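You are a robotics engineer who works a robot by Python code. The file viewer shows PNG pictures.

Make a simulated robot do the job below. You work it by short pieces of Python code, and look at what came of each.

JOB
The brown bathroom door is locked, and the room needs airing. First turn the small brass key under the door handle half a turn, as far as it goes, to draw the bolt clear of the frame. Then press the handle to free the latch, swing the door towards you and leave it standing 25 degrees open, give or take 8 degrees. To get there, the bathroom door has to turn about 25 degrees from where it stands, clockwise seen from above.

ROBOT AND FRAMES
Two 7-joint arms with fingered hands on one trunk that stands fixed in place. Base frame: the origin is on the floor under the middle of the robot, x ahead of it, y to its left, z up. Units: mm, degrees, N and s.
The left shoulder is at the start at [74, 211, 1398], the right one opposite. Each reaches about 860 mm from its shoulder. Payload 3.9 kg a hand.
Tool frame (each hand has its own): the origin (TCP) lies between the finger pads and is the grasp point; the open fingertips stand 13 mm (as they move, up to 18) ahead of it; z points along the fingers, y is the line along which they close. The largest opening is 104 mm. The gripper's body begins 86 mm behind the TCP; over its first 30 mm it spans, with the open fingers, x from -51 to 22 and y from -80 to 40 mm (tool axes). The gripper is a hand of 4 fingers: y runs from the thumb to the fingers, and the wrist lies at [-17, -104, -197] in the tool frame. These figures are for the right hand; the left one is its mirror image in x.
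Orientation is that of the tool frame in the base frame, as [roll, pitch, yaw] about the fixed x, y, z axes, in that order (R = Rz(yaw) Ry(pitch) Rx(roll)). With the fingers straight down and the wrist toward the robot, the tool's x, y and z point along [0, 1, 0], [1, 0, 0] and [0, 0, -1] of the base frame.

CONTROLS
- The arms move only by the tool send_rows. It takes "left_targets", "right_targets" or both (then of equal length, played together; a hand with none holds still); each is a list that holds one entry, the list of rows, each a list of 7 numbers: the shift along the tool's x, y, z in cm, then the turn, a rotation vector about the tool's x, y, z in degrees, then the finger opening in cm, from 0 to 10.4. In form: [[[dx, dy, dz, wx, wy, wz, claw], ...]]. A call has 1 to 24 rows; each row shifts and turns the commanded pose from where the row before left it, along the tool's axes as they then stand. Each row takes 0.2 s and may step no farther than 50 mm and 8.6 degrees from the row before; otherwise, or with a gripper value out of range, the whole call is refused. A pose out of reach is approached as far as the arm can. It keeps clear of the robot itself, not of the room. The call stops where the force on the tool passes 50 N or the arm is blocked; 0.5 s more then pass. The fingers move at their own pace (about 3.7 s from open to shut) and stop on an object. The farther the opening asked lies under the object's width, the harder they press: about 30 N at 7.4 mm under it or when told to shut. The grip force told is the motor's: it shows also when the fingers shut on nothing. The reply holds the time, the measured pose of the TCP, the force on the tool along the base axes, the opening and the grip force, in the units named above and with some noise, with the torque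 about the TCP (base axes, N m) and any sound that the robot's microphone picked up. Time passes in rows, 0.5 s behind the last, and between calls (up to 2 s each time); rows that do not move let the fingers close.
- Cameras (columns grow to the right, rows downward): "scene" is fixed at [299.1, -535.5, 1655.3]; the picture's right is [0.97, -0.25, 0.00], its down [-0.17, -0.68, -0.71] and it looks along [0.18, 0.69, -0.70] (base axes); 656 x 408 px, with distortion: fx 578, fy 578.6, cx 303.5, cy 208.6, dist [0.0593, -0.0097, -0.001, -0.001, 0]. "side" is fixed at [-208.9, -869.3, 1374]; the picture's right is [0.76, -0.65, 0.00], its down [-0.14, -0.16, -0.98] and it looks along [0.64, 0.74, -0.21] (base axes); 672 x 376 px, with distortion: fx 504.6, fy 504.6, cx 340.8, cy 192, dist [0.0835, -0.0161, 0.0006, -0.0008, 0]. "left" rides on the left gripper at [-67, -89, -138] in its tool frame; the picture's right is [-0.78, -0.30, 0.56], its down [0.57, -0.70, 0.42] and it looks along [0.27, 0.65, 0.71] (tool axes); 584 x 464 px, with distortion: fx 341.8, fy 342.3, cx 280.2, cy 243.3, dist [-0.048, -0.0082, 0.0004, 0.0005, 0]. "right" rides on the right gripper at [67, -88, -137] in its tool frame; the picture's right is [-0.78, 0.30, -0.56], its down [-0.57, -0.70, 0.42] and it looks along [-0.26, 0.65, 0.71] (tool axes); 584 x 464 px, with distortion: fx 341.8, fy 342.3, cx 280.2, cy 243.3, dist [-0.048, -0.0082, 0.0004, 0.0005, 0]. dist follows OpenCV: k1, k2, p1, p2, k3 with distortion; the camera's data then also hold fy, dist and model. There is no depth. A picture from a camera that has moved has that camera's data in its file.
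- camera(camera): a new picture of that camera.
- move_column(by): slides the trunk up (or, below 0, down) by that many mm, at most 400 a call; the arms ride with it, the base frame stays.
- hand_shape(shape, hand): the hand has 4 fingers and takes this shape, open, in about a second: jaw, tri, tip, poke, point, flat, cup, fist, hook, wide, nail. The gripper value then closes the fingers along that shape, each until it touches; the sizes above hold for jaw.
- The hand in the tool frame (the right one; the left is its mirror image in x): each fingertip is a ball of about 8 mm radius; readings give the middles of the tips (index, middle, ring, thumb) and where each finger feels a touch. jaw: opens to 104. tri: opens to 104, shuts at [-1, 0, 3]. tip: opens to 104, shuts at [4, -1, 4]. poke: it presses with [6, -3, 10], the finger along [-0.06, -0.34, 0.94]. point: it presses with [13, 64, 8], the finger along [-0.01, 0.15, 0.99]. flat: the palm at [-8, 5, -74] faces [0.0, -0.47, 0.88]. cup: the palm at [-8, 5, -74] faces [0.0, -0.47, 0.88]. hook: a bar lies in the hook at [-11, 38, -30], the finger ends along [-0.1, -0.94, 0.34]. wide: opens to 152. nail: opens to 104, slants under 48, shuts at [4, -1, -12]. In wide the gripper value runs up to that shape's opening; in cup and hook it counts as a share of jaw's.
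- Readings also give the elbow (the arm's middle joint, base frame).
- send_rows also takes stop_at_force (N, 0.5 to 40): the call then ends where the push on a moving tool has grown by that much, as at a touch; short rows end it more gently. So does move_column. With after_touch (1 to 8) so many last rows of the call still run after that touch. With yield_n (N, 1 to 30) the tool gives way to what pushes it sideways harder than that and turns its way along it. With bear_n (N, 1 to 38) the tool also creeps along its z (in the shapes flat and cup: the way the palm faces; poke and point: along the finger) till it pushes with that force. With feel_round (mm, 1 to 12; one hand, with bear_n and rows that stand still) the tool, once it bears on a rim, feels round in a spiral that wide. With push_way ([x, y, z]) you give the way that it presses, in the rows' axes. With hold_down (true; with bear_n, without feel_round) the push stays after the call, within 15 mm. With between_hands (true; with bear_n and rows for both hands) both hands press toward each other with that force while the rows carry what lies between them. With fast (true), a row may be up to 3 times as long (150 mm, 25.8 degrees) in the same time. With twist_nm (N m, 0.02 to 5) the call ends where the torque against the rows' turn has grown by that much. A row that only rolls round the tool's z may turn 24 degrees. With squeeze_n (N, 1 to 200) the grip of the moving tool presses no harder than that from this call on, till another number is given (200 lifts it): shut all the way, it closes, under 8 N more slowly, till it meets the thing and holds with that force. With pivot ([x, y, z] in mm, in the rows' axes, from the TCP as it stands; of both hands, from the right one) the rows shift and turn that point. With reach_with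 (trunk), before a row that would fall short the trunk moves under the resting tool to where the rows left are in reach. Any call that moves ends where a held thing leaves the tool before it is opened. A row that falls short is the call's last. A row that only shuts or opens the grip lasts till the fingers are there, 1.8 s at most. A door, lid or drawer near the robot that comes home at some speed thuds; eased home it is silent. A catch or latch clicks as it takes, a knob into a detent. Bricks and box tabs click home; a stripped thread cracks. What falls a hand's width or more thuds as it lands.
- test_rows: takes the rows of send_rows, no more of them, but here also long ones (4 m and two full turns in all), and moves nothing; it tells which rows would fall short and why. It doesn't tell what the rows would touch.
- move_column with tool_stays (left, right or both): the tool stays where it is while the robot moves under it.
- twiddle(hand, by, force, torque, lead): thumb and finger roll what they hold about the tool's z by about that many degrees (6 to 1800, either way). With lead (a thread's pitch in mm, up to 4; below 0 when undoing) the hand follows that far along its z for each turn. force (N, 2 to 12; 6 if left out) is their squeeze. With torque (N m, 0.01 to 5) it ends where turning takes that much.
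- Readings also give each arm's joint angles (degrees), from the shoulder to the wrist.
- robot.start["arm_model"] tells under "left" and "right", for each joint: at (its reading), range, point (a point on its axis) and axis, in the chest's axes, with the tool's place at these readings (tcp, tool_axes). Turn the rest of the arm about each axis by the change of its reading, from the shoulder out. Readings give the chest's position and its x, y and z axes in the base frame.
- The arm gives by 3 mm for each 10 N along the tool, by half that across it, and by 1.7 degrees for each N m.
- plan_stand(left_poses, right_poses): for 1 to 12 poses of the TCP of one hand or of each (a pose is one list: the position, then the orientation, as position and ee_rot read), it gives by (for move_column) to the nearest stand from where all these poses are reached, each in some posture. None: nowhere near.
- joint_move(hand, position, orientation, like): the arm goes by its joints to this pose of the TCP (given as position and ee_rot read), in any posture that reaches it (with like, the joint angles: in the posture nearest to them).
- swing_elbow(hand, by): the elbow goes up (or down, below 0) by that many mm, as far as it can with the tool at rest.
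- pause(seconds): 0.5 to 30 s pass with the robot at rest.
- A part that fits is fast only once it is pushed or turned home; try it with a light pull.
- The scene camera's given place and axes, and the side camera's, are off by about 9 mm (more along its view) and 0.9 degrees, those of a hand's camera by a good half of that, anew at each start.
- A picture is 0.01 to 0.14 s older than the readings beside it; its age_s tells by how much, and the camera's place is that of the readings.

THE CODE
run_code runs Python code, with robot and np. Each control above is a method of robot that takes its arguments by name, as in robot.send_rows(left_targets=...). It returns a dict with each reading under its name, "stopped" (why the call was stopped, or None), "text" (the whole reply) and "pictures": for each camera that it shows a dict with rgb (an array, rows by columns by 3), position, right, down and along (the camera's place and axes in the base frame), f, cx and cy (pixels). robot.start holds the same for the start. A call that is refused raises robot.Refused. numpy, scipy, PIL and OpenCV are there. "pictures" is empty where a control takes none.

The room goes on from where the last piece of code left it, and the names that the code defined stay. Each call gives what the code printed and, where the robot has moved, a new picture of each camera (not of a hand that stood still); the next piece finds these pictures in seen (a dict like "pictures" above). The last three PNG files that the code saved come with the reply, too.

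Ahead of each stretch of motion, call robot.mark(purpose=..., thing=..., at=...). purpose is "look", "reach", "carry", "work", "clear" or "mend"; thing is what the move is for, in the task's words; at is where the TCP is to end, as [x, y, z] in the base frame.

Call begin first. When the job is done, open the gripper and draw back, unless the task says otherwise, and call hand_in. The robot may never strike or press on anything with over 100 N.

Request:
begin()

```text
The code runs in /workdir/runs/start0.
t: 0.0
left_position: [359.7, 92.9, 1222.2]
left_ee_rot: [-180.0, 0.0, 90.0]
left_contact_force: [0.2, 0.2, -0.1]
left_torque: [0.01, 0.01, 0.03]
left_grip_width: 103.4
left_finger_force: 0.1
left_shape: jaw
left_fingertips: [[-12.2, 59.2, 3.5], [10.8, 59.9, 4.6], [35.3, 59.4, 0.4], [-0.7, -59.8, 1.4]]
left_joint angles: [167.6, 62.6, -142.8, 143.3, -89.1, 42.2, -84.9]
left_elbow: [146.9, 336.0, 1651.5]
right_position: [537.0, -279.8, 1248.5]
right_ee_rot: [-180.0, -0.1, 90.0]
right_contact_force: [-0.9, -0.3, -0.5]
right_torque: [-0.02, -0.02, 0.0]
right_grip_width: 103.7
right_finger_force: 0.0
right_shape: jaw
right_fingertips: [[12.7, 58.6, 3.2], [-11.0, 60.3, 4.1], [-34.7, 58.2, 0.3], [0.1, -60.1, 1.0]]
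right_joint angles: [33.8, 92.1, -23.7, 131.1, 69.7, -70.2, 54.4]
right_elbow: [154.4, -501.6, 1388.3]
trunk travel left (down, up): [-812.0, 128.0]
chest position: [0.9, -0.1, 1359.2]
chest axes: [[1.0, 0.0, -0.0001], [0.0, 1.0, 0.0001], [0.0001, -0.0001, 1.0]]
at 0 s; pictures: scene, right, left, side
```

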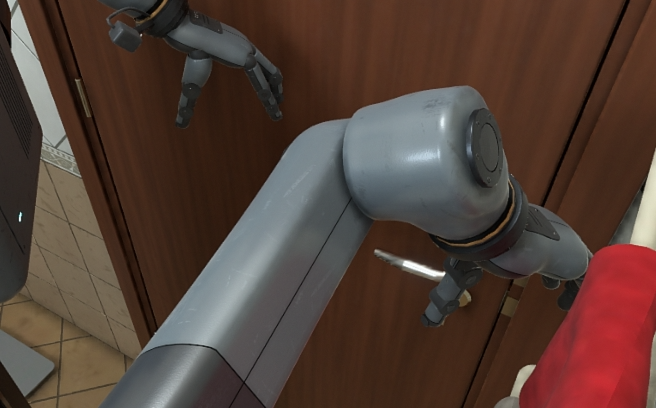

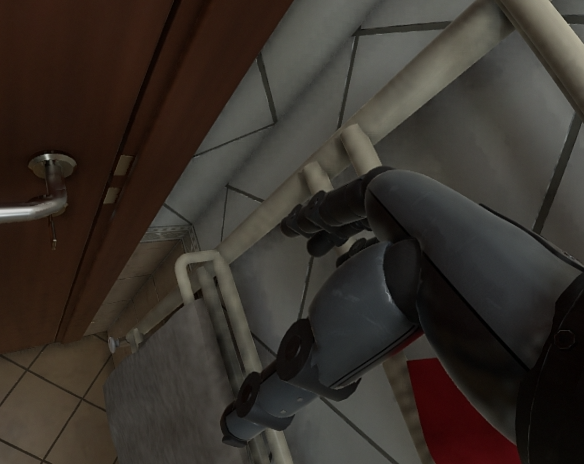

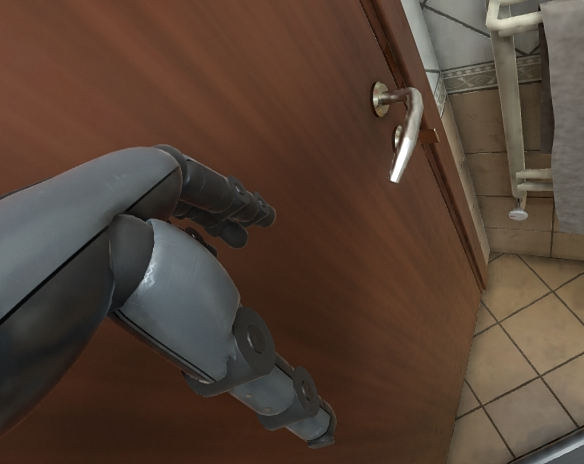

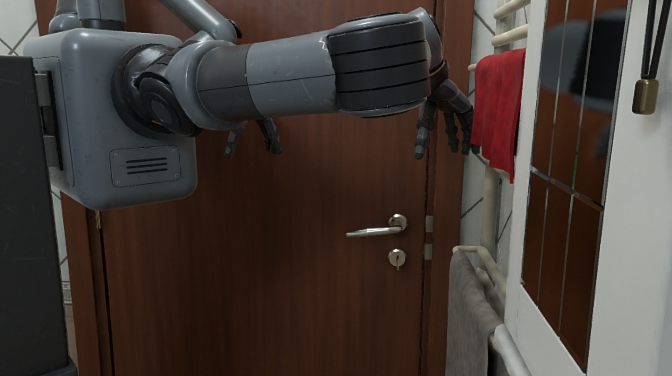

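```python
import cv2, json
from PIL import Image
S=robot.start
print(S.keys())
for k,p in S['pictures'].items():
    print(k,{a:(b if a!='rgb' else b.shape) for a,b in p.items()})
print(S['arm_model'])
def crop(p,box,s,name,gain=1.0):
    im=p['rgb'][box[1]:box[3],box[0]:box[2]]
    im=np.clip(im.astype(float)*gain,0,255).astype(np.uint8)
    im=cv2.resize(im,None,fx=s,fy=s,interpolation=cv2.INTER_CUBIC)
    Image.fromarray(im).save(name)
P=S['pictures']
crop(P['side'],(335,195,455,285),8,'a.png',1.5)
crop(P['right'],(0,130,150,270),6,'b.png',1.8)
crop(P['left'],(350,60,470,200),6,'c.png',1.3)
```

```text
dict_keys(['stopped', 'text', 't', 'left_position', 'left_ee_rot', 'left_contact_force', 'left_torque', 'left_grip_width', 'left_finger_force', 'left_shape', 'left_fingertips', 'left_joint angles', 'left_elbow', 'right_position', 'right_ee_rot', 'right_contact_force', 'right_torque', 'right_grip_width', 'right_finger_force', 'right_shape', 'right_fingertips', 'right_joint angles', 'right_elbow', 'trunk travel left (down, up)', 'chest position', 'chest axes', 'pictures', 'arm_model'])
scene {'position': array([ 299.1, -535.5, 1655.3]), 'right': array([ 0.9693, -0.2457,  0.    ]), 'down': array([-0.172 , -0.6785, -0.7142]), 'along': array([ 0.1755,  0.6923, -0.7   ]), 'f': 578.0, 'cx': 303.5, 'cy': 208.6, 'fy': 578.6, 'dist': array([ 0.0593, -0.0097, -0.001 , -0.001 ,  0.    ]), 'model': 'radial', 'age_s': 0.027, 'rgb': (408, 656, 3)}
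right {'position': array([ 451. , -212.7, 1385.2]), 'right': array([ 0.2984, -0.7754,  0.5566]), 'down': array([-0.7002, -0.5741, -0.4245]), 'along': array([ 0.6487, -0.2631, -0.7141]), 'f': 341.8, 'cx': 280.2, 'cy': 243.3, 'fy': 342.3, 'dist': array([-0.048 , -0.0082,  0.0004,  0.0005,  0.    ]), 'model': 'radial', 'age_s': 0.043, 'rgb': (464, 584, 3)}
left {'position': array([ 269.6,   23.9, 1359.4]), 'right': array([-0.2963, -0.7765, -0.5561]), 'down': array([-0.7023,  0.5718, -0.4241]), 'along': array([ 0.6472,  0.2649, -0.7147]), 'f': 341.8, 'cx': 280.2, 'cy': 243.3, 'fy': 342.3, 'dist': array([-0.048 , -0.0082,  0.0004,  0.0005,  0.    ]), 'model': 'radial', 'age_s': 0.031, 'rgb': (464, 584, 3)}
side {'position': array([-208.9, -869.3, 1374. ]), 'right': array([ 0.7597, -0.6503,  0.    ]), 'down': array([-0.1382, -0.1615, -0.9771]), 'along': array([ 0.6354,  0.7423, -0.2126]), 'f': 504.6, 'cx': 340.8, 'cy': 192.0, 'fy': 504.6, 'dist': array([ 0.0835, -0.0161,  0.0006, -0.0008,  0.    ]), 'model': 'radial', 'age_s': 0.048, 'rgb': (376, 672, 3)}
{'left': {'at': [167.57, 62.56, -142.76, 143.33, -89.12, 42.21, -84.91], 'range': [[-66.0, 170.0], [-23.0, 147.0], [-147.0, 147.0], [2.0, 144.0], [-164.0, 164.0], [-115.0, 115.0], [-172.0, 172.0]], 'point': [[69.8, 153.7, 0.1], [74.2, 211.2, 38.9], [87.3, 252.6, 114.0], [143.9, 334.9, 292.5], [210.8, 258.9, 242.2], [254.2, 109.2, 59.9], [287.3, 109.2, 16.0]], 'axis': [[0.0, -0.9554, -0.2954], [-0.9766, -0.0636, 0.2055], [-0.1511, -0.4772, -0.8657], [0.469, 0.7363, -0.4877], [-0.3984, 0.6692, 0.6272], [0.7954, -0.0885, 0.5996], [-0.602, 0.0, 0.7985]], 'slides': [False, False, False, False, False, False, False], 'tcp': [358.6, 92.4, -136.6], 'tool_axes': [[-0.0001, 1.0, -0.0001], [1.0, 0.0001, 0.0002], [0.0002, -0.0001, -1.0]]},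 'right': {'at': [33.76, 92.12, -23.66, 131.1, 69.67, -70.22, 54.4], 'range': [[-66.0, 170.0], [-23.0, 147.0], [-147.0, 147.0], [2.0, 144.0], [-164.0, 164.0], [-115.0, 115.0], [-172.0, 172.0]], 'point': [[69.8, -153.4, 0.1], [81.2, -221.9, 3.4], [93.8, -307.5, 10.3], [152.1, -502.5, 30.7], [244.4, -438.2, 41.8], [433.0, -296.7, 85.7], [466.1, -296.7, 41.8]], 'axis': [[0.0, -0.9553, 0.2956], [-0.8313, -0.1642, -0.5309], [0.1444, -0.9864, 0.079], [-0.1579, 0.0558, 0.9859], [0.6412, 0.7651, 0.0594], [0.6493, -0.5821, 0.4894], [0.6019, -0.0001, -0.7986]], 'slides': [False, False, False, False, False, False, False], 'tcp': [537.4, -279.9, -110.8], 'tool_axes': [[0.0, 1.0, -0.0001], [1.0, 0.0, 0.0001], [0.0001, -0.0001, -1.0]]}}
at 0 s; pictures: a.png, b.png, c.png
```

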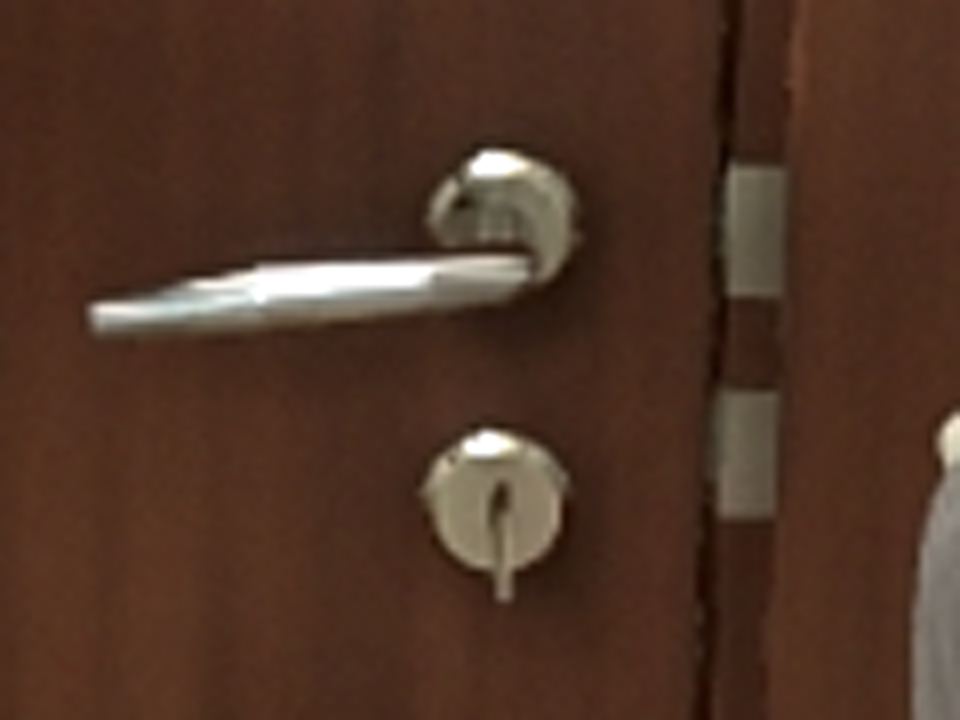

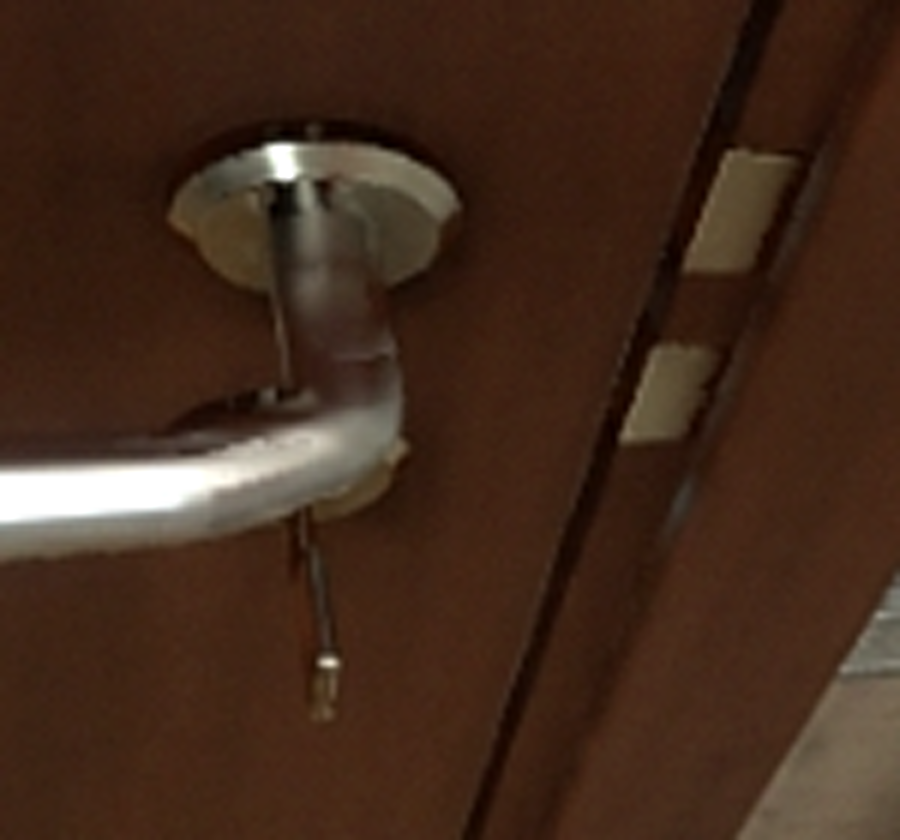

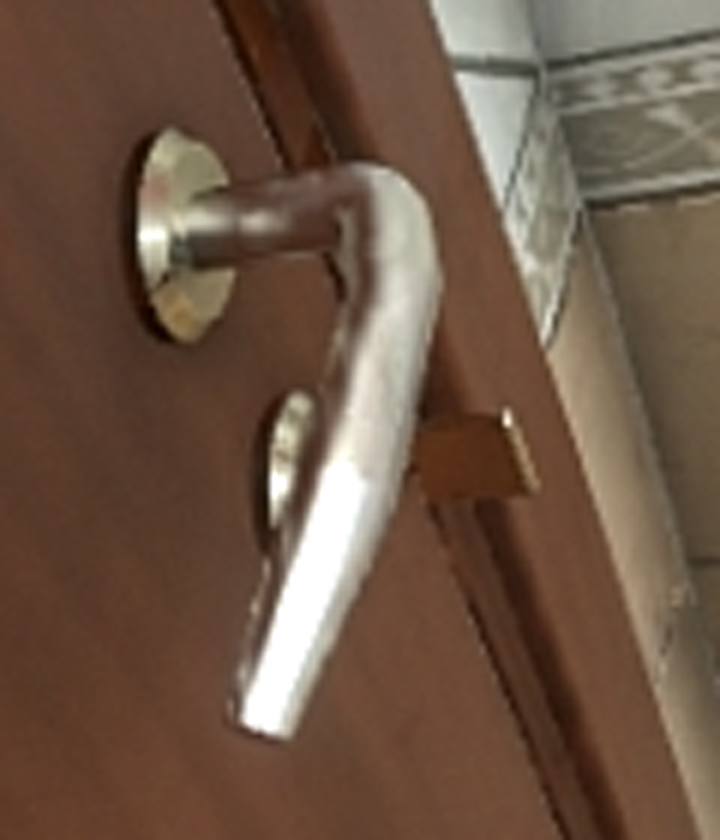

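```python
from scipy.spatial.transform import Rotation as Rot
np.set_printoptions(precision=1,suppress=True,linewidth=150)
def K(p): return np.array([[p['f'],0,p['cx']],[0,p['fy'],p['cy']],[0,0,1.]])
def Rc(p): return np.array([p['right'],p['down'],p['along']]).T
def ray(p,uv):
    n=cv2.undistortPoints(np.array([[uv]],float),K(p),np.array(p['dist']))[0,0]
    d=Rc(p)@np.array([n[0],n[1],1]); return np.array(p['position'],float),d/np.linalg.norm(d)
def proj(p,X):
    X=np.atleast_2d(np.array(X,float)); Xc=(X-p['position'])@Rc(p)
    return cv2.projectPoints(Xc,np.zeros(3),np.zeros(3),K(p),np.array(p['dist']))[0][:,0]
def tri(obs):
    A=np.zeros((3,3));b=np.zeros(3);rs=[ray(p,uv) for p,uv in obs]
    for o,d in rs:
        M=np.eye(3)-np.outer(d,d);A+=M;b+=M@o
    X=np.linalg.solve(A,b)
    return X,np.array([np.linalg.norm(np.cross(X-o,d)) for o,d in rs])
def uvc(box,s,x,y): return (box[0]+(x+.5)/s-.5, box[1]+(y+.5)/s-.5)
a=lambda x,y:(P['side'],uvc((335,195),8,x,y))
b=lambda x,y:(P['right'],uvc((0,130),6,x,y))
c=lambda x,y:(P['left'],uvc((350,60),6,x,y))
print('rose',tri([a(503,218),b(315,205),c(183,235)]))
print('handle tip',tri([a(92,318),c(262,730),(P['scene'],(375,252))]))
print('key end top',tri([a(505,530),b(328,660),c(507,412)]))
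print('key end bot',tri([a(505,602),b(322,718),c(535,492)]))
print('elbow',tri([a(500,280),b(350,435),c(390,210)]))
print('strike1 top',tri([a(755,165),b(762,153),(P['scene'],(521,281))]))
crop(P['scene'],(350,220,560,340),5,'a.png',1.5)
crop(P['side'],(0,0,672,376),2,'b.png',1.8)
crop(P['scene'],(0,0,656,408),2,'c.png',1.6)
```

```text
rose (array([ 657.1,  -71.1, 1045.9]), array([2.9, 3.5, 0.9]))
handle tip (array([ 539. ,  -17.7, 1024.9]), array([2.3, 4.9, 5.7]))
key end top (array([ 622.3, -109. ,  969.3]), array([5.2, 2.6, 2.9]))
key end bot (array([ 621.2, -109.2,  945.3]), array([3.3, 3.3, 0.6]))
elbow (array([ 625.6, -102.2, 1041.3]), array([4.9, 4.4, 0.7]))
strike1 top (array([ 697.7, -132.6, 1065.3]), array([ 3.7, 12.8, 15.5]))
at 0 s; pictures: a.png, b.png, c.png
```

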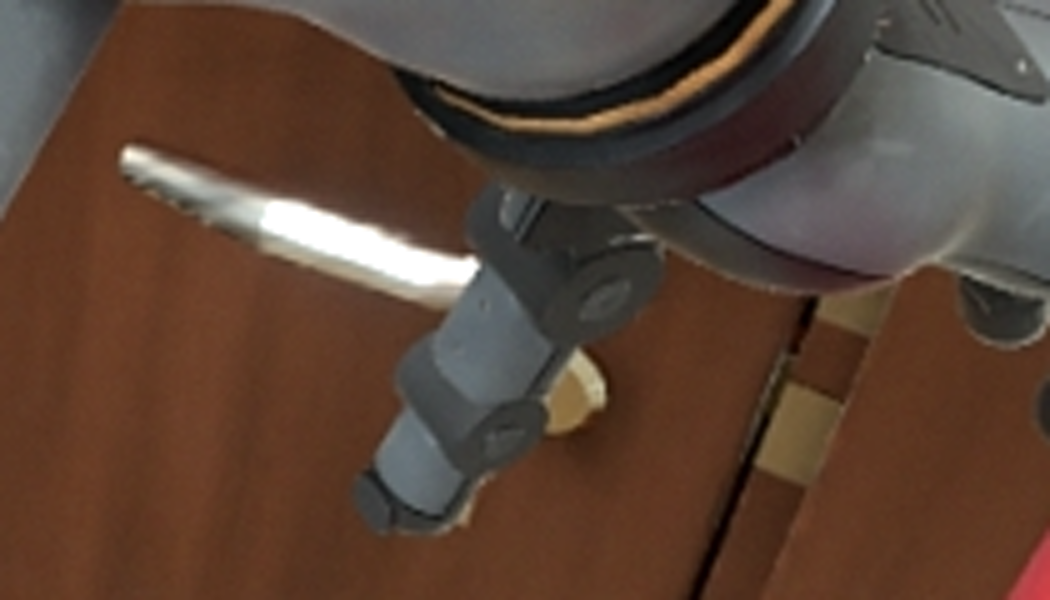

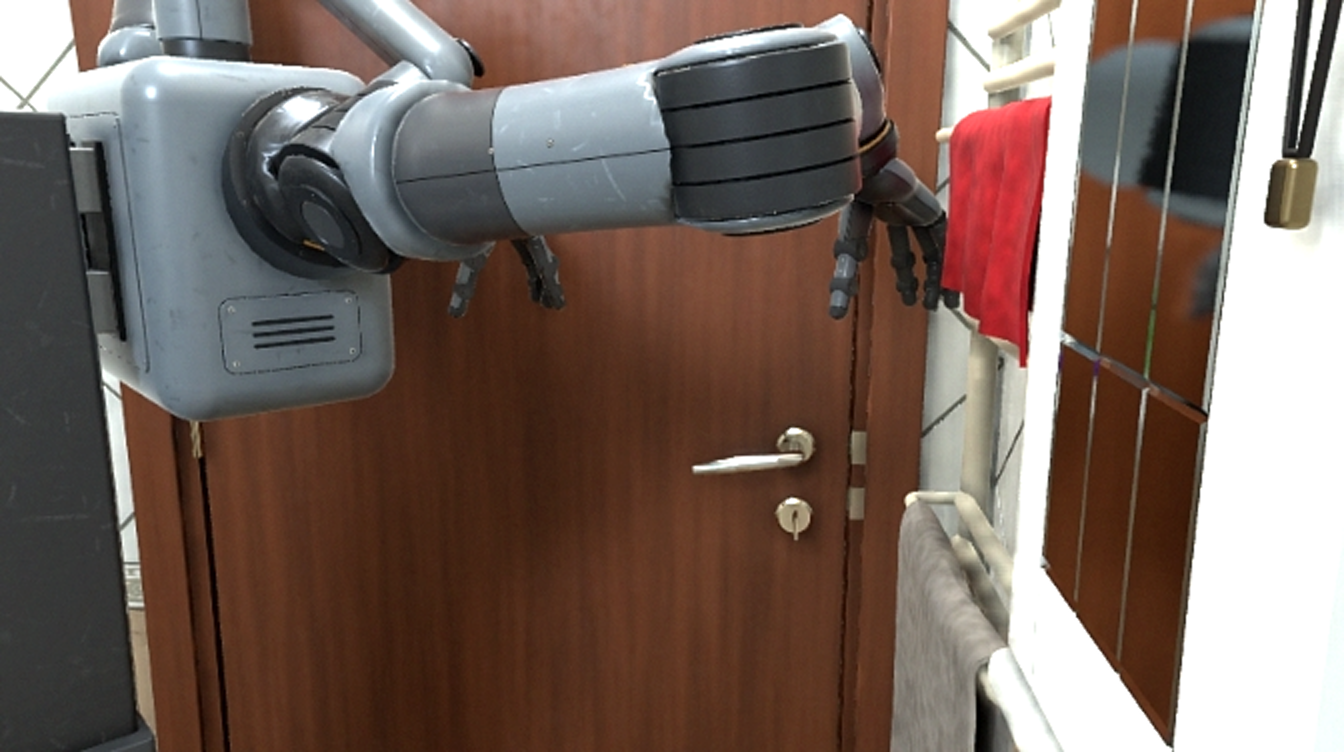

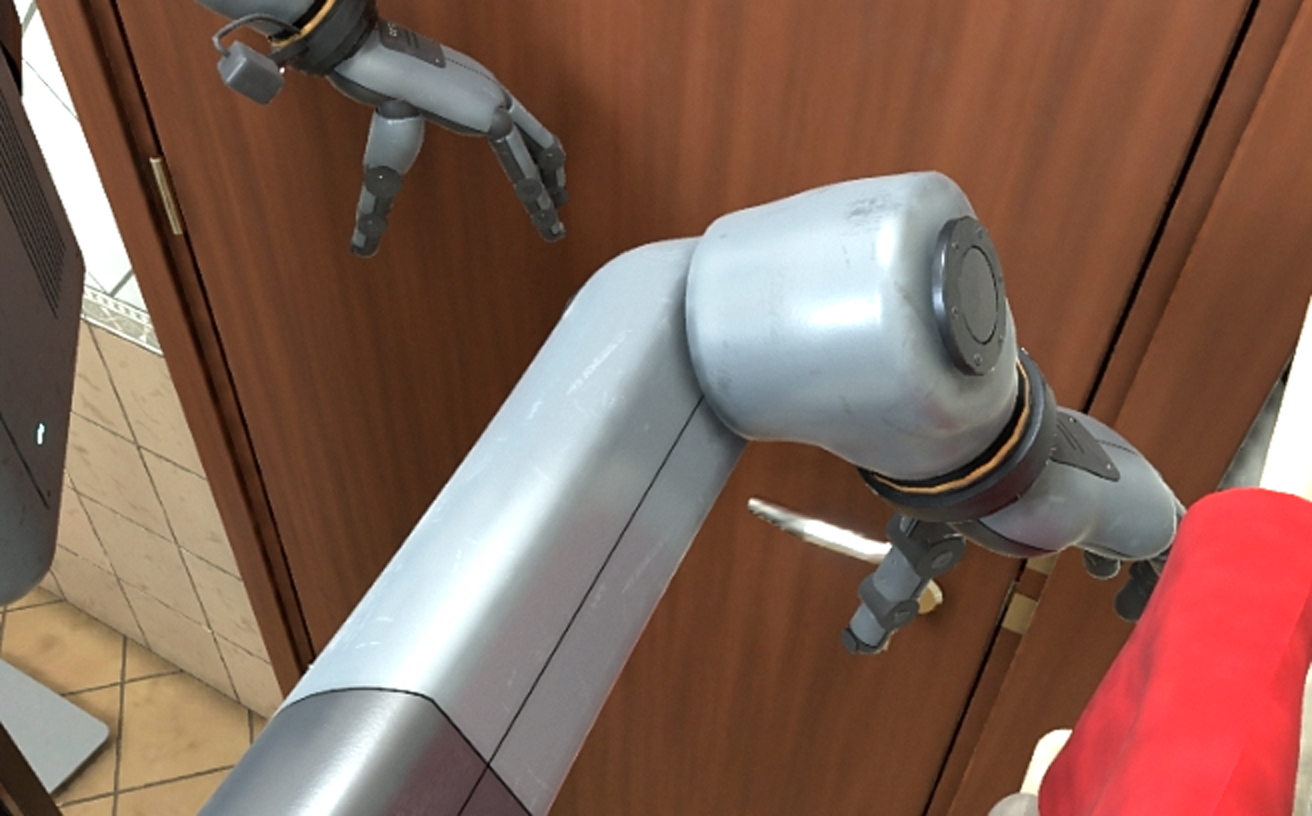

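```python
def onz(p,uv,z=0):
    o,d=ray(p,uv); return o+d*(z-o[2])/d[2]
sc=lambda x,y:(P['scene'],uvc((0,0),2,x,y)); sd=lambda x,y:(P['side'],uvc((0,0),2,x,y))
print('hinge bottom',tri([sc(178,234),sd(199,458)]))
for uv in [(482,291),(465,380),(447,463)]: print('L bottom',onz(P['left'],uv,5))
for uv in [(0,354),(55,343)]: print('R bottom',onz(P['right'],uv,5))
# check cameras on fingertips
def pose(r,h): return np.array(r[h+'_position']),Rot.from_euler('xyz',r[h+'_ee_rot'],degrees=True).as_matrix()
for h in ['left','right']:
    p,R=pose(S,h); T=p+np.array(S[h+'_fingertips'])@R.T
    for cn in ['side','scene']: print(h,cn,(proj(P[cn],T)+.5)*2-.5)
    print(h,proj(P[h],T))
crop(P['right'],(0,0,584,464),2,'a.png',2)
crop(P['left'],(0,0,584,464),2,'b.png',1.5)
```

```text
hinge bottom (array([ 130.4,  432.3, 1017.5]), array([2.3, 2.3]))
L bottom [ 720.5 -123.9    5. ]
L bottom [491.6 101.9   5. ]
L bottom [300.9 291.5   5. ]
R bottom [610.   4.   5.]
R bottom [ 718.2 -109.3    5. ]
left side [[556.8 305.9]
 [546.1 304.7]
 [533.9 298.9]
 [455.7 312.6]]
left scene [[553.2 222.3]
 [546.9 204. ]
 [538.3 178.7]
 [366.2 235.5]]
left [[263.9 222.8]
 [237.3 244. ]
 [205.6 263.2]
 [317.3 431.9]]
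right side [[907.8 299.5]
 [929.3 302.7]
 [949.4 301.4]
 [836.6 309.9]]
right scene [[1099.9  550.4]
 [1132.8  592.5]
 [1163.6  632.6]
 [ 864.8  622.6]]
right [[292.5 225.8]
 [321.  246.7]
 [351.6 267.8]
 [237.4 442.7]]
at 0 s; pictures: a.png, b.png
```

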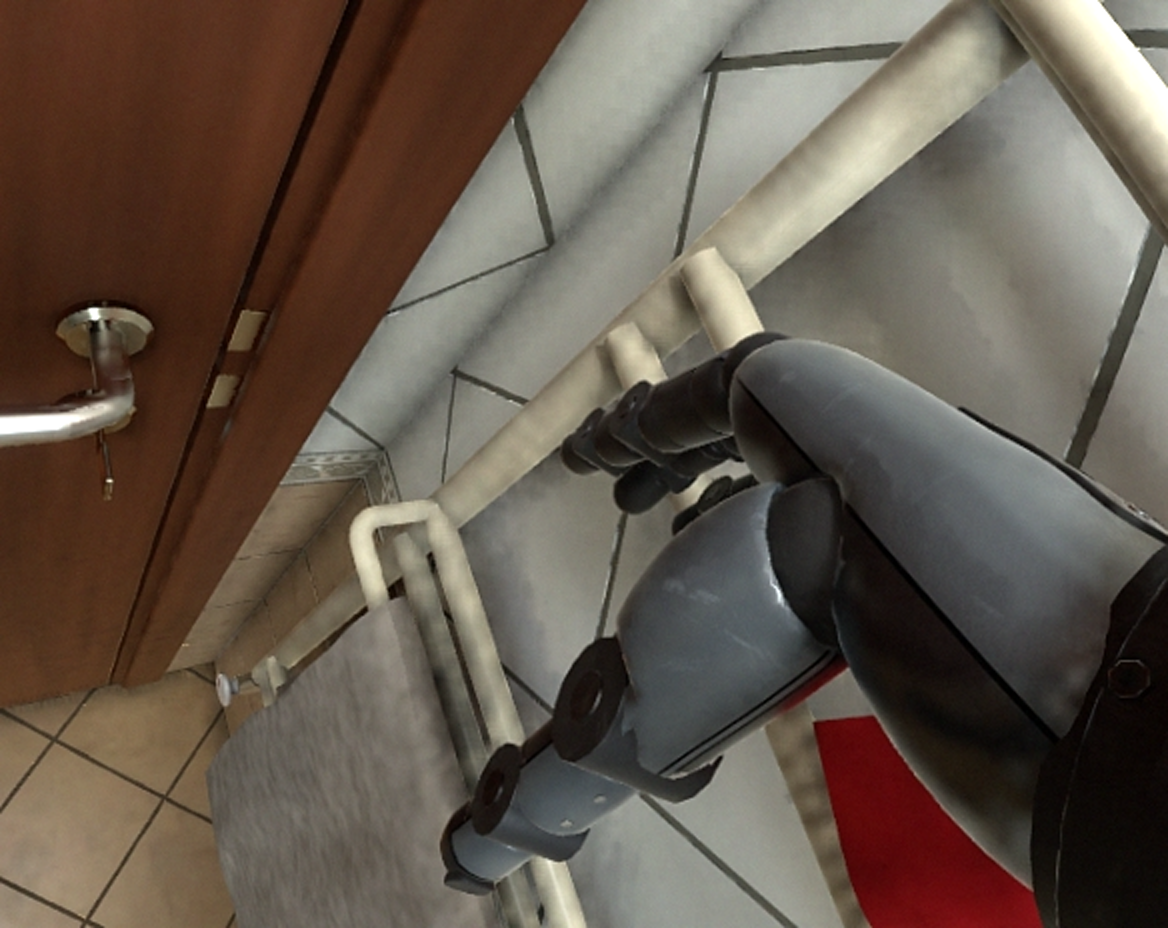

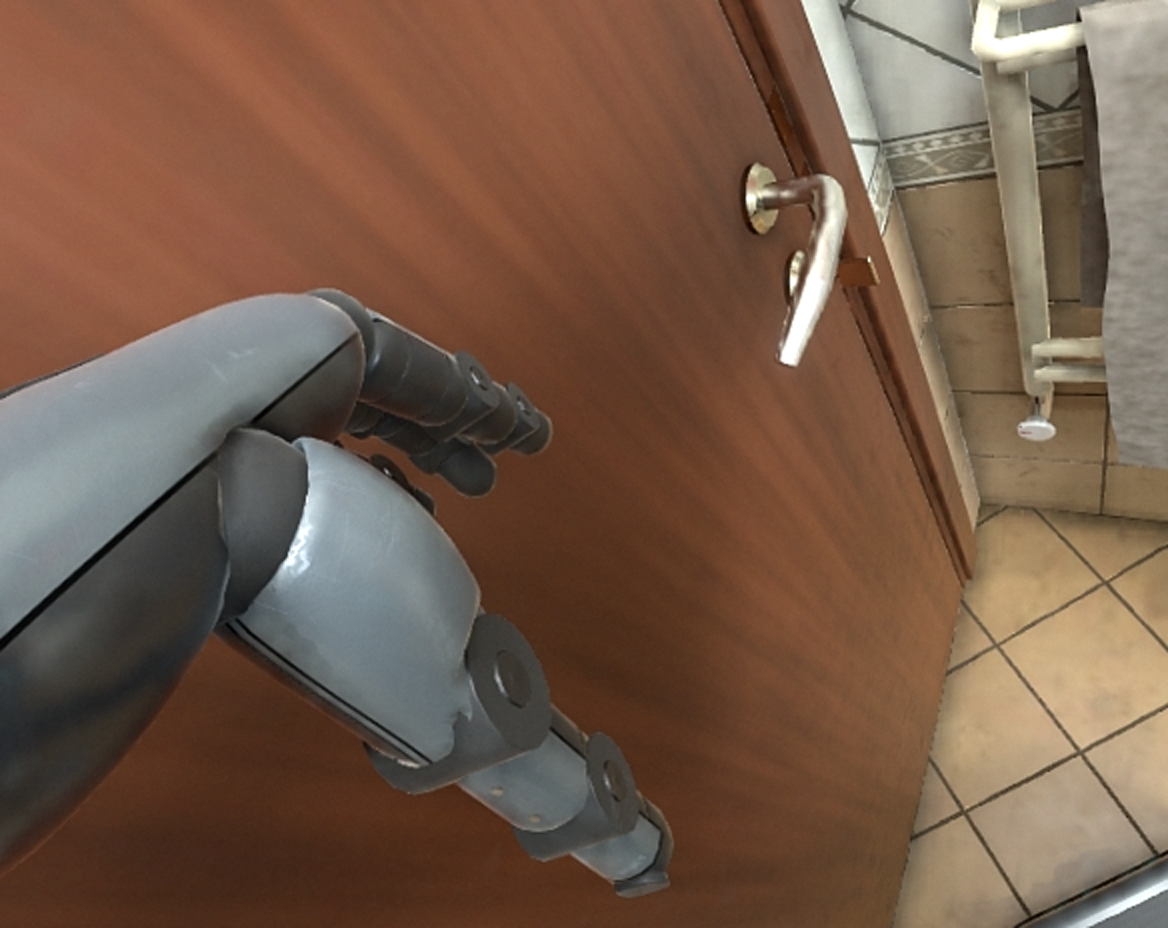

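```python
U=np.array([1,-1,0])/2**.5; N=np.array([1,1,0])/2**.5; Z=np.array([0,0,1.])
D=np.array([U,N,Z]).T
def unz(X): return np.array(X)@D
rr=lambda x,y:(P['right'],uvc((0,0),2,x,y)); ll=lambda x,y:(P['left'],uvc((0,0),2,x,y))
def show(n,obs):
    X,e=tri(obs); print(n,X,'unz',unz(X),e); return X
show('rail corner',[rr(362,520),ll(985,48),sd(911,497)])
show('valve',[rr(224,689),ll(1036,428)])
show('room corner floor',[rr(214,663),ll(979,505)])
show('room corner band top',[rr(384,450),ll(884,141)])
show('towel start',[rr(385,603),ll(1084,30),sd(915,503)])
show('rail back corner',[rr(437,510),sd(962,497)])
show('door corner',[rr(108,686),ll(962,585)])
show('rail corner sc',[rr(362,520),sc(1048,742)])
show('red towel top corner',[sc(1200,497),sd(960,118)])
show('red rail corner',[sc(1182,510),sd(941,134)])
show('rose',[a(503,218),b(315,205),c(183,235)])
show('key rose',[a(497,497),c(297,465),(P['scene'],uvc((350,220),5,555,385))])
show('handle tip',[a(92,318),c(262,730),(P['scene'],(375,252))])
show('key end top',[a(505,530),b(328,660),c(507,412)])
show('key end bot',[a(505,602),b(322,718),c(535,492)])
show('elbow',[a(500,280),b(350,435),c(390,210)])
show('hinge',[sc(178,234),sd(199,458)])
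for k in P: print(k,unz(P[k]['position']))
for h in ['left','right']: print(h,unz(S[h+'_position']),unz(S[h+'_elbow']))
crop(P['side'],(430,0,560,376),4,'a.png',1.2)
crop(P['scene'],(490,150,656,408),4,'b.png',1.2)
```

```text
rail corner [ 660.  -238.3 1025.1] unz [ 635.3  298.2 1025.1] [2.4 2.  3.7]
valve [ 680.9 -252.3  480.3] unz [659.9 303.  480.3] [4. 4.]
room corner floor [ 833.2 -230.9    7. ] unz [752.4 425.9   7. ] [4.5 4.5]
room corner band top [ 817.7 -232.3  879.3] unz [742.4 413.9 879.3] [2.1 2.1]
towel start [ 617.8 -272.7 1032.9] unz [ 629.6  244.  1032.9] [4.1 4.4 1.5]
rail back corner [ 698.8 -273.6 1023.8] unz [ 687.6  300.7 1023.8] [1.1 1.1]
door corner [ 705.4 -111.1   53.2] unz [577.3 420.2  53.2] [2.9 2.9]
rail corner sc [ 660.2 -239.4 1014.1] unz [ 636.1  297.5 1014.1] [7.8 7.8]
red towel top corner [ 515.1 -366.  1409.5] unz [ 623.1  105.4 1409.5] [2.3 2.3]
red rail corner [ 515.1 -355.7 1397. ] unz [ 615.8  112.7 1397. ] [3.3 3.3]
rose [ 657.1  -71.1 1045.9] unz [ 514.9  414.3 1045.9] [2.9 3.5 0.9]
key rose [657.3 -74.5 957.7] unz [517.5 412.1 957.7] [5.6 5.5 7.9]
handle tip [ 539.   -17.7 1024.9] unz [ 393.6  368.7 1024.9] [2.3 4.9 5.7]
key end top [ 622.3 -109.   969.3] unz [517.1 362.9 969.3] [5.2 2.6 2.9]
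key end bot [ 621.2 -109.2  945.3] unz [516.5 362.1 945.3] [3.3 3.3 0.6]
elbow [ 625.6 -102.2 1041.3] unz [ 514.6  370.1 1041.3] [4.9 4.4 0.7]
hinge [ 130.4  432.3 1017.5] unz [-213.5  397.9 1017.5] [2.3 2.3]
scene [ 590.2 -167.2 1655.3]
right [ 469.3  168.5 1385.2]
left [ 173.7  207.5 1359.4]
side [ 467.  -762.4 1374. ]
left [ 188.7  320.  1222.2] [-133.7  341.5 1651.5]
right [ 577.6  181.9 1248.5] [ 463.9 -245.5 1388.3]
at 0 s; pictures: a.png, b.png
```

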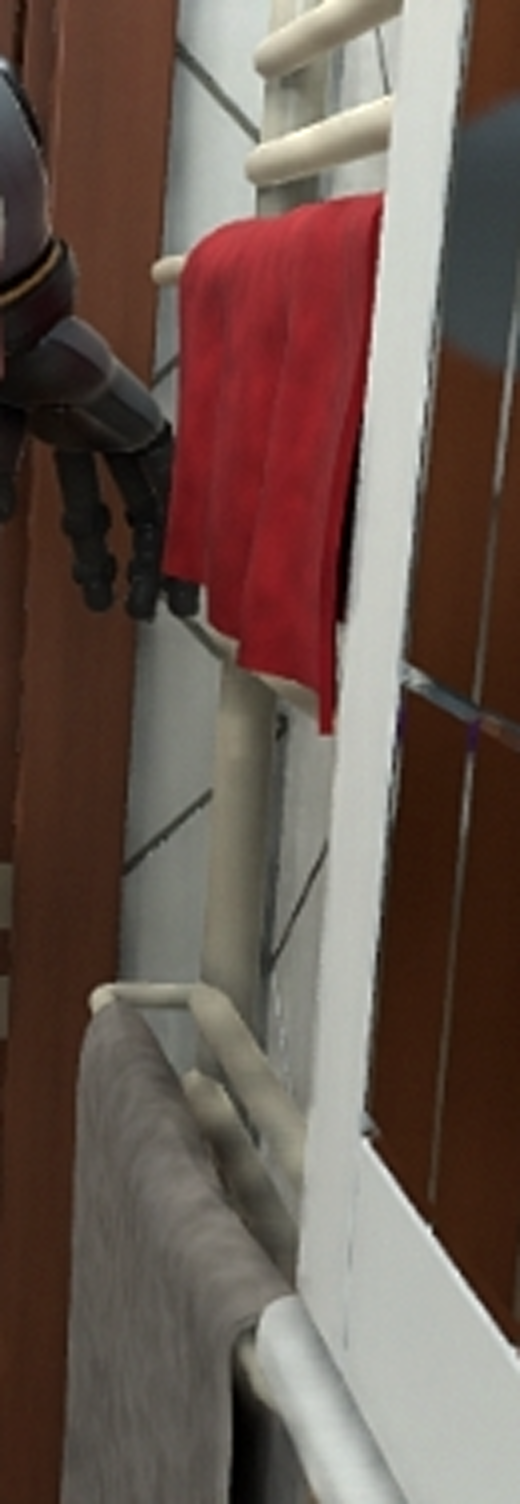

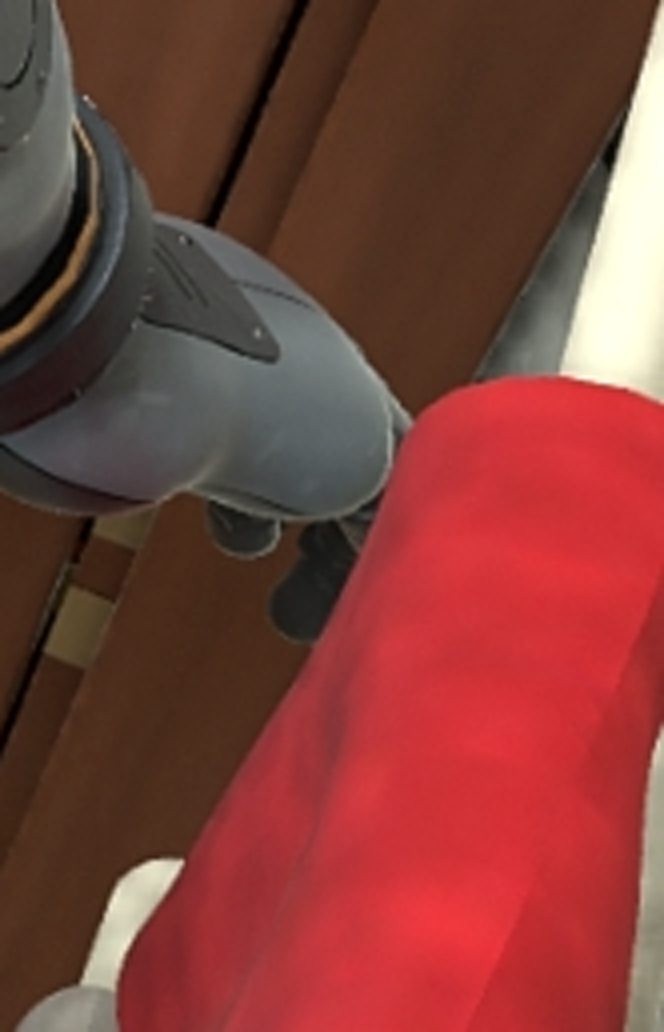

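```python
from scipy.optimize import least_squares, minimize
AM=S['arm_model']
CH=np.array(S['chest position'])
def rodr(a,t):
    a=a/np.linalg.norm(a);Kx=np.array([[0,-a[2],a[1]],[a[2],0,-a[0]],[-a[1],a[0],0]]);return np.eye(3)+np.sin(t)*Kx+(1-np.cos(t))*Kx@Kx
AMn={h:{k:np.array(v,float) for k,v in AM[h].items()} for h in AM}
def fk(h,q,ch=None):
    ch=CH if ch is None else ch
    m=AMn[h];R=np.eye(3);t=np.zeros(3);pts=[];axs=[]
    for i in range(7):
        p=m['point'][i];ax=m['axis'][i]
        pts.append(R@p+t+ch);axs.append(R@ax)
        Ri=rodr(ax,np.radians(q[i]-m['at'][i]))
        t=t+R@(p-Ri@p);R=R@Ri
    return R@m['tcp']+t+ch,R@m['tool_axes'].T,np.array(pts),np.array(axs)
def spheres(h,q,ch=None,op=104):
    p,R,pts,axs=fk(h,q,ch);sx=1 if h=='right' else -1
    L=[]
    L.append((pts[1],68,'sh'))
    d3=axs[2]*np.sign(axs[2]@(pts[3]-pts[2])); e=pts[2]+d3*((pts[3]-pts[2])@d3)
    for s in np.linspace(0,0.8,4): L.append((pts[2]+(e-pts[2])*s,50,'up'))
    L.append((pts[3],66,'el'))
    for s in np.linspace(0,0.8,5): L.append((pts[4]+(pts[5]-pts[4])*s,44,'fo'))
    L.append((pts[5],54,'wr')); L.append((pts[6],44,'fl'))
    o=op/2+8
    for c_,r,nm in [([67,-92,-142],24,'cam'),([-14,-35,-115],38,'palm'),([-14,0,-92],36,'palm'),([0,-50,-75],20,'th'),([0,-(o+50)/2,-35],14,'th'),([0,-o,2],10,'tip'),
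                 ([10,25,-65],15,'fi'),([-36,25,-65],15,'fi'),([10,(o+50)/2,-30],13,'fi'),([-36,(o+50)/2,-30],13,'fi'),([10,o,3],10,'tip'),([-11,o,3],10,'tip'),([-33,o,0],10,'tip')]:
        L.append((p+R@(np.array(c_)*[sx,1,1]),r,nm))
    return np.array([l[0] for l in L]),np.array([l[1] for l in L],float),[l[2] for l in L]
def draw(pic,items,name,s=2,lines=[],gain=1.5):
    im=cv2.resize(np.clip(pic['rgb']*gain,0,255).astype(np.uint8),None,fx=s,fy=s,interpolation=cv2.INTER_CUBIC)
    for C,Rr,col in items:
        for c_,r in zip(C,Rr):
            dep=(c_-pic['position'])@pic['along']
            if dep<50: continue
            uv=(proj(pic,c_)[0]+.5)*s
            if np.abs(uv).max()<5000: cv2.circle(im,tuple(int(x) for x in uv),int(r*pic['f']/dep*s),col,1)
    for A,B in lines:
        uv=(proj(pic,np.linspace(A,B,12))+.5)*s
        cv2.polylines(im,[uv.astype(np.int32)],False,(255,255,0),1)
    Image.fromarray(im).save(name)
def boxl(lo,hi):
    import itertools
    V=[np.array(v,float) for v in itertools.product(*zip(lo,hi))]
    return [(A,B) for i,A in enumerate(V) for B in V[i+1:] if (A!=B).sum()==1]
it=[spheres(h,AMn[h]['at'])[:2]+((0,255,0),) for h in ['left','right']]
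bx=boxl((-75,-135,1205),(145,135,1450))
draw(P['side'],it,'a.png',lines=bx);draw(P['scene'],it,'b.png',lines=bx)
r=robot.test_rows(right_targets=[[[4,-4,0,0,0,0,10.4]]]);print(r)
```

```text
{'stopped': None, 'text': 'every row is in reach\nright fingertips at the last pose, as now bent (base frame): [[557.0, -228.0, 1245.0], [558.0, -251.0, 1244.0], [557.0, -275.0, 1248.0], [438.0, -240.0, 1247.0]]', 'every row is in reach': '', 'right fingertips at the last pose, as now bent (base frame)': [[557.0, -228.0, 1245.0], [558.0, -251.0, 1244.0], [557.0, -275.0, 1248.0], [438.0, -240.0, 1247.0]], 'pictures': {}}
at 0 s; pictures: scene, side, a.png, b.png
```

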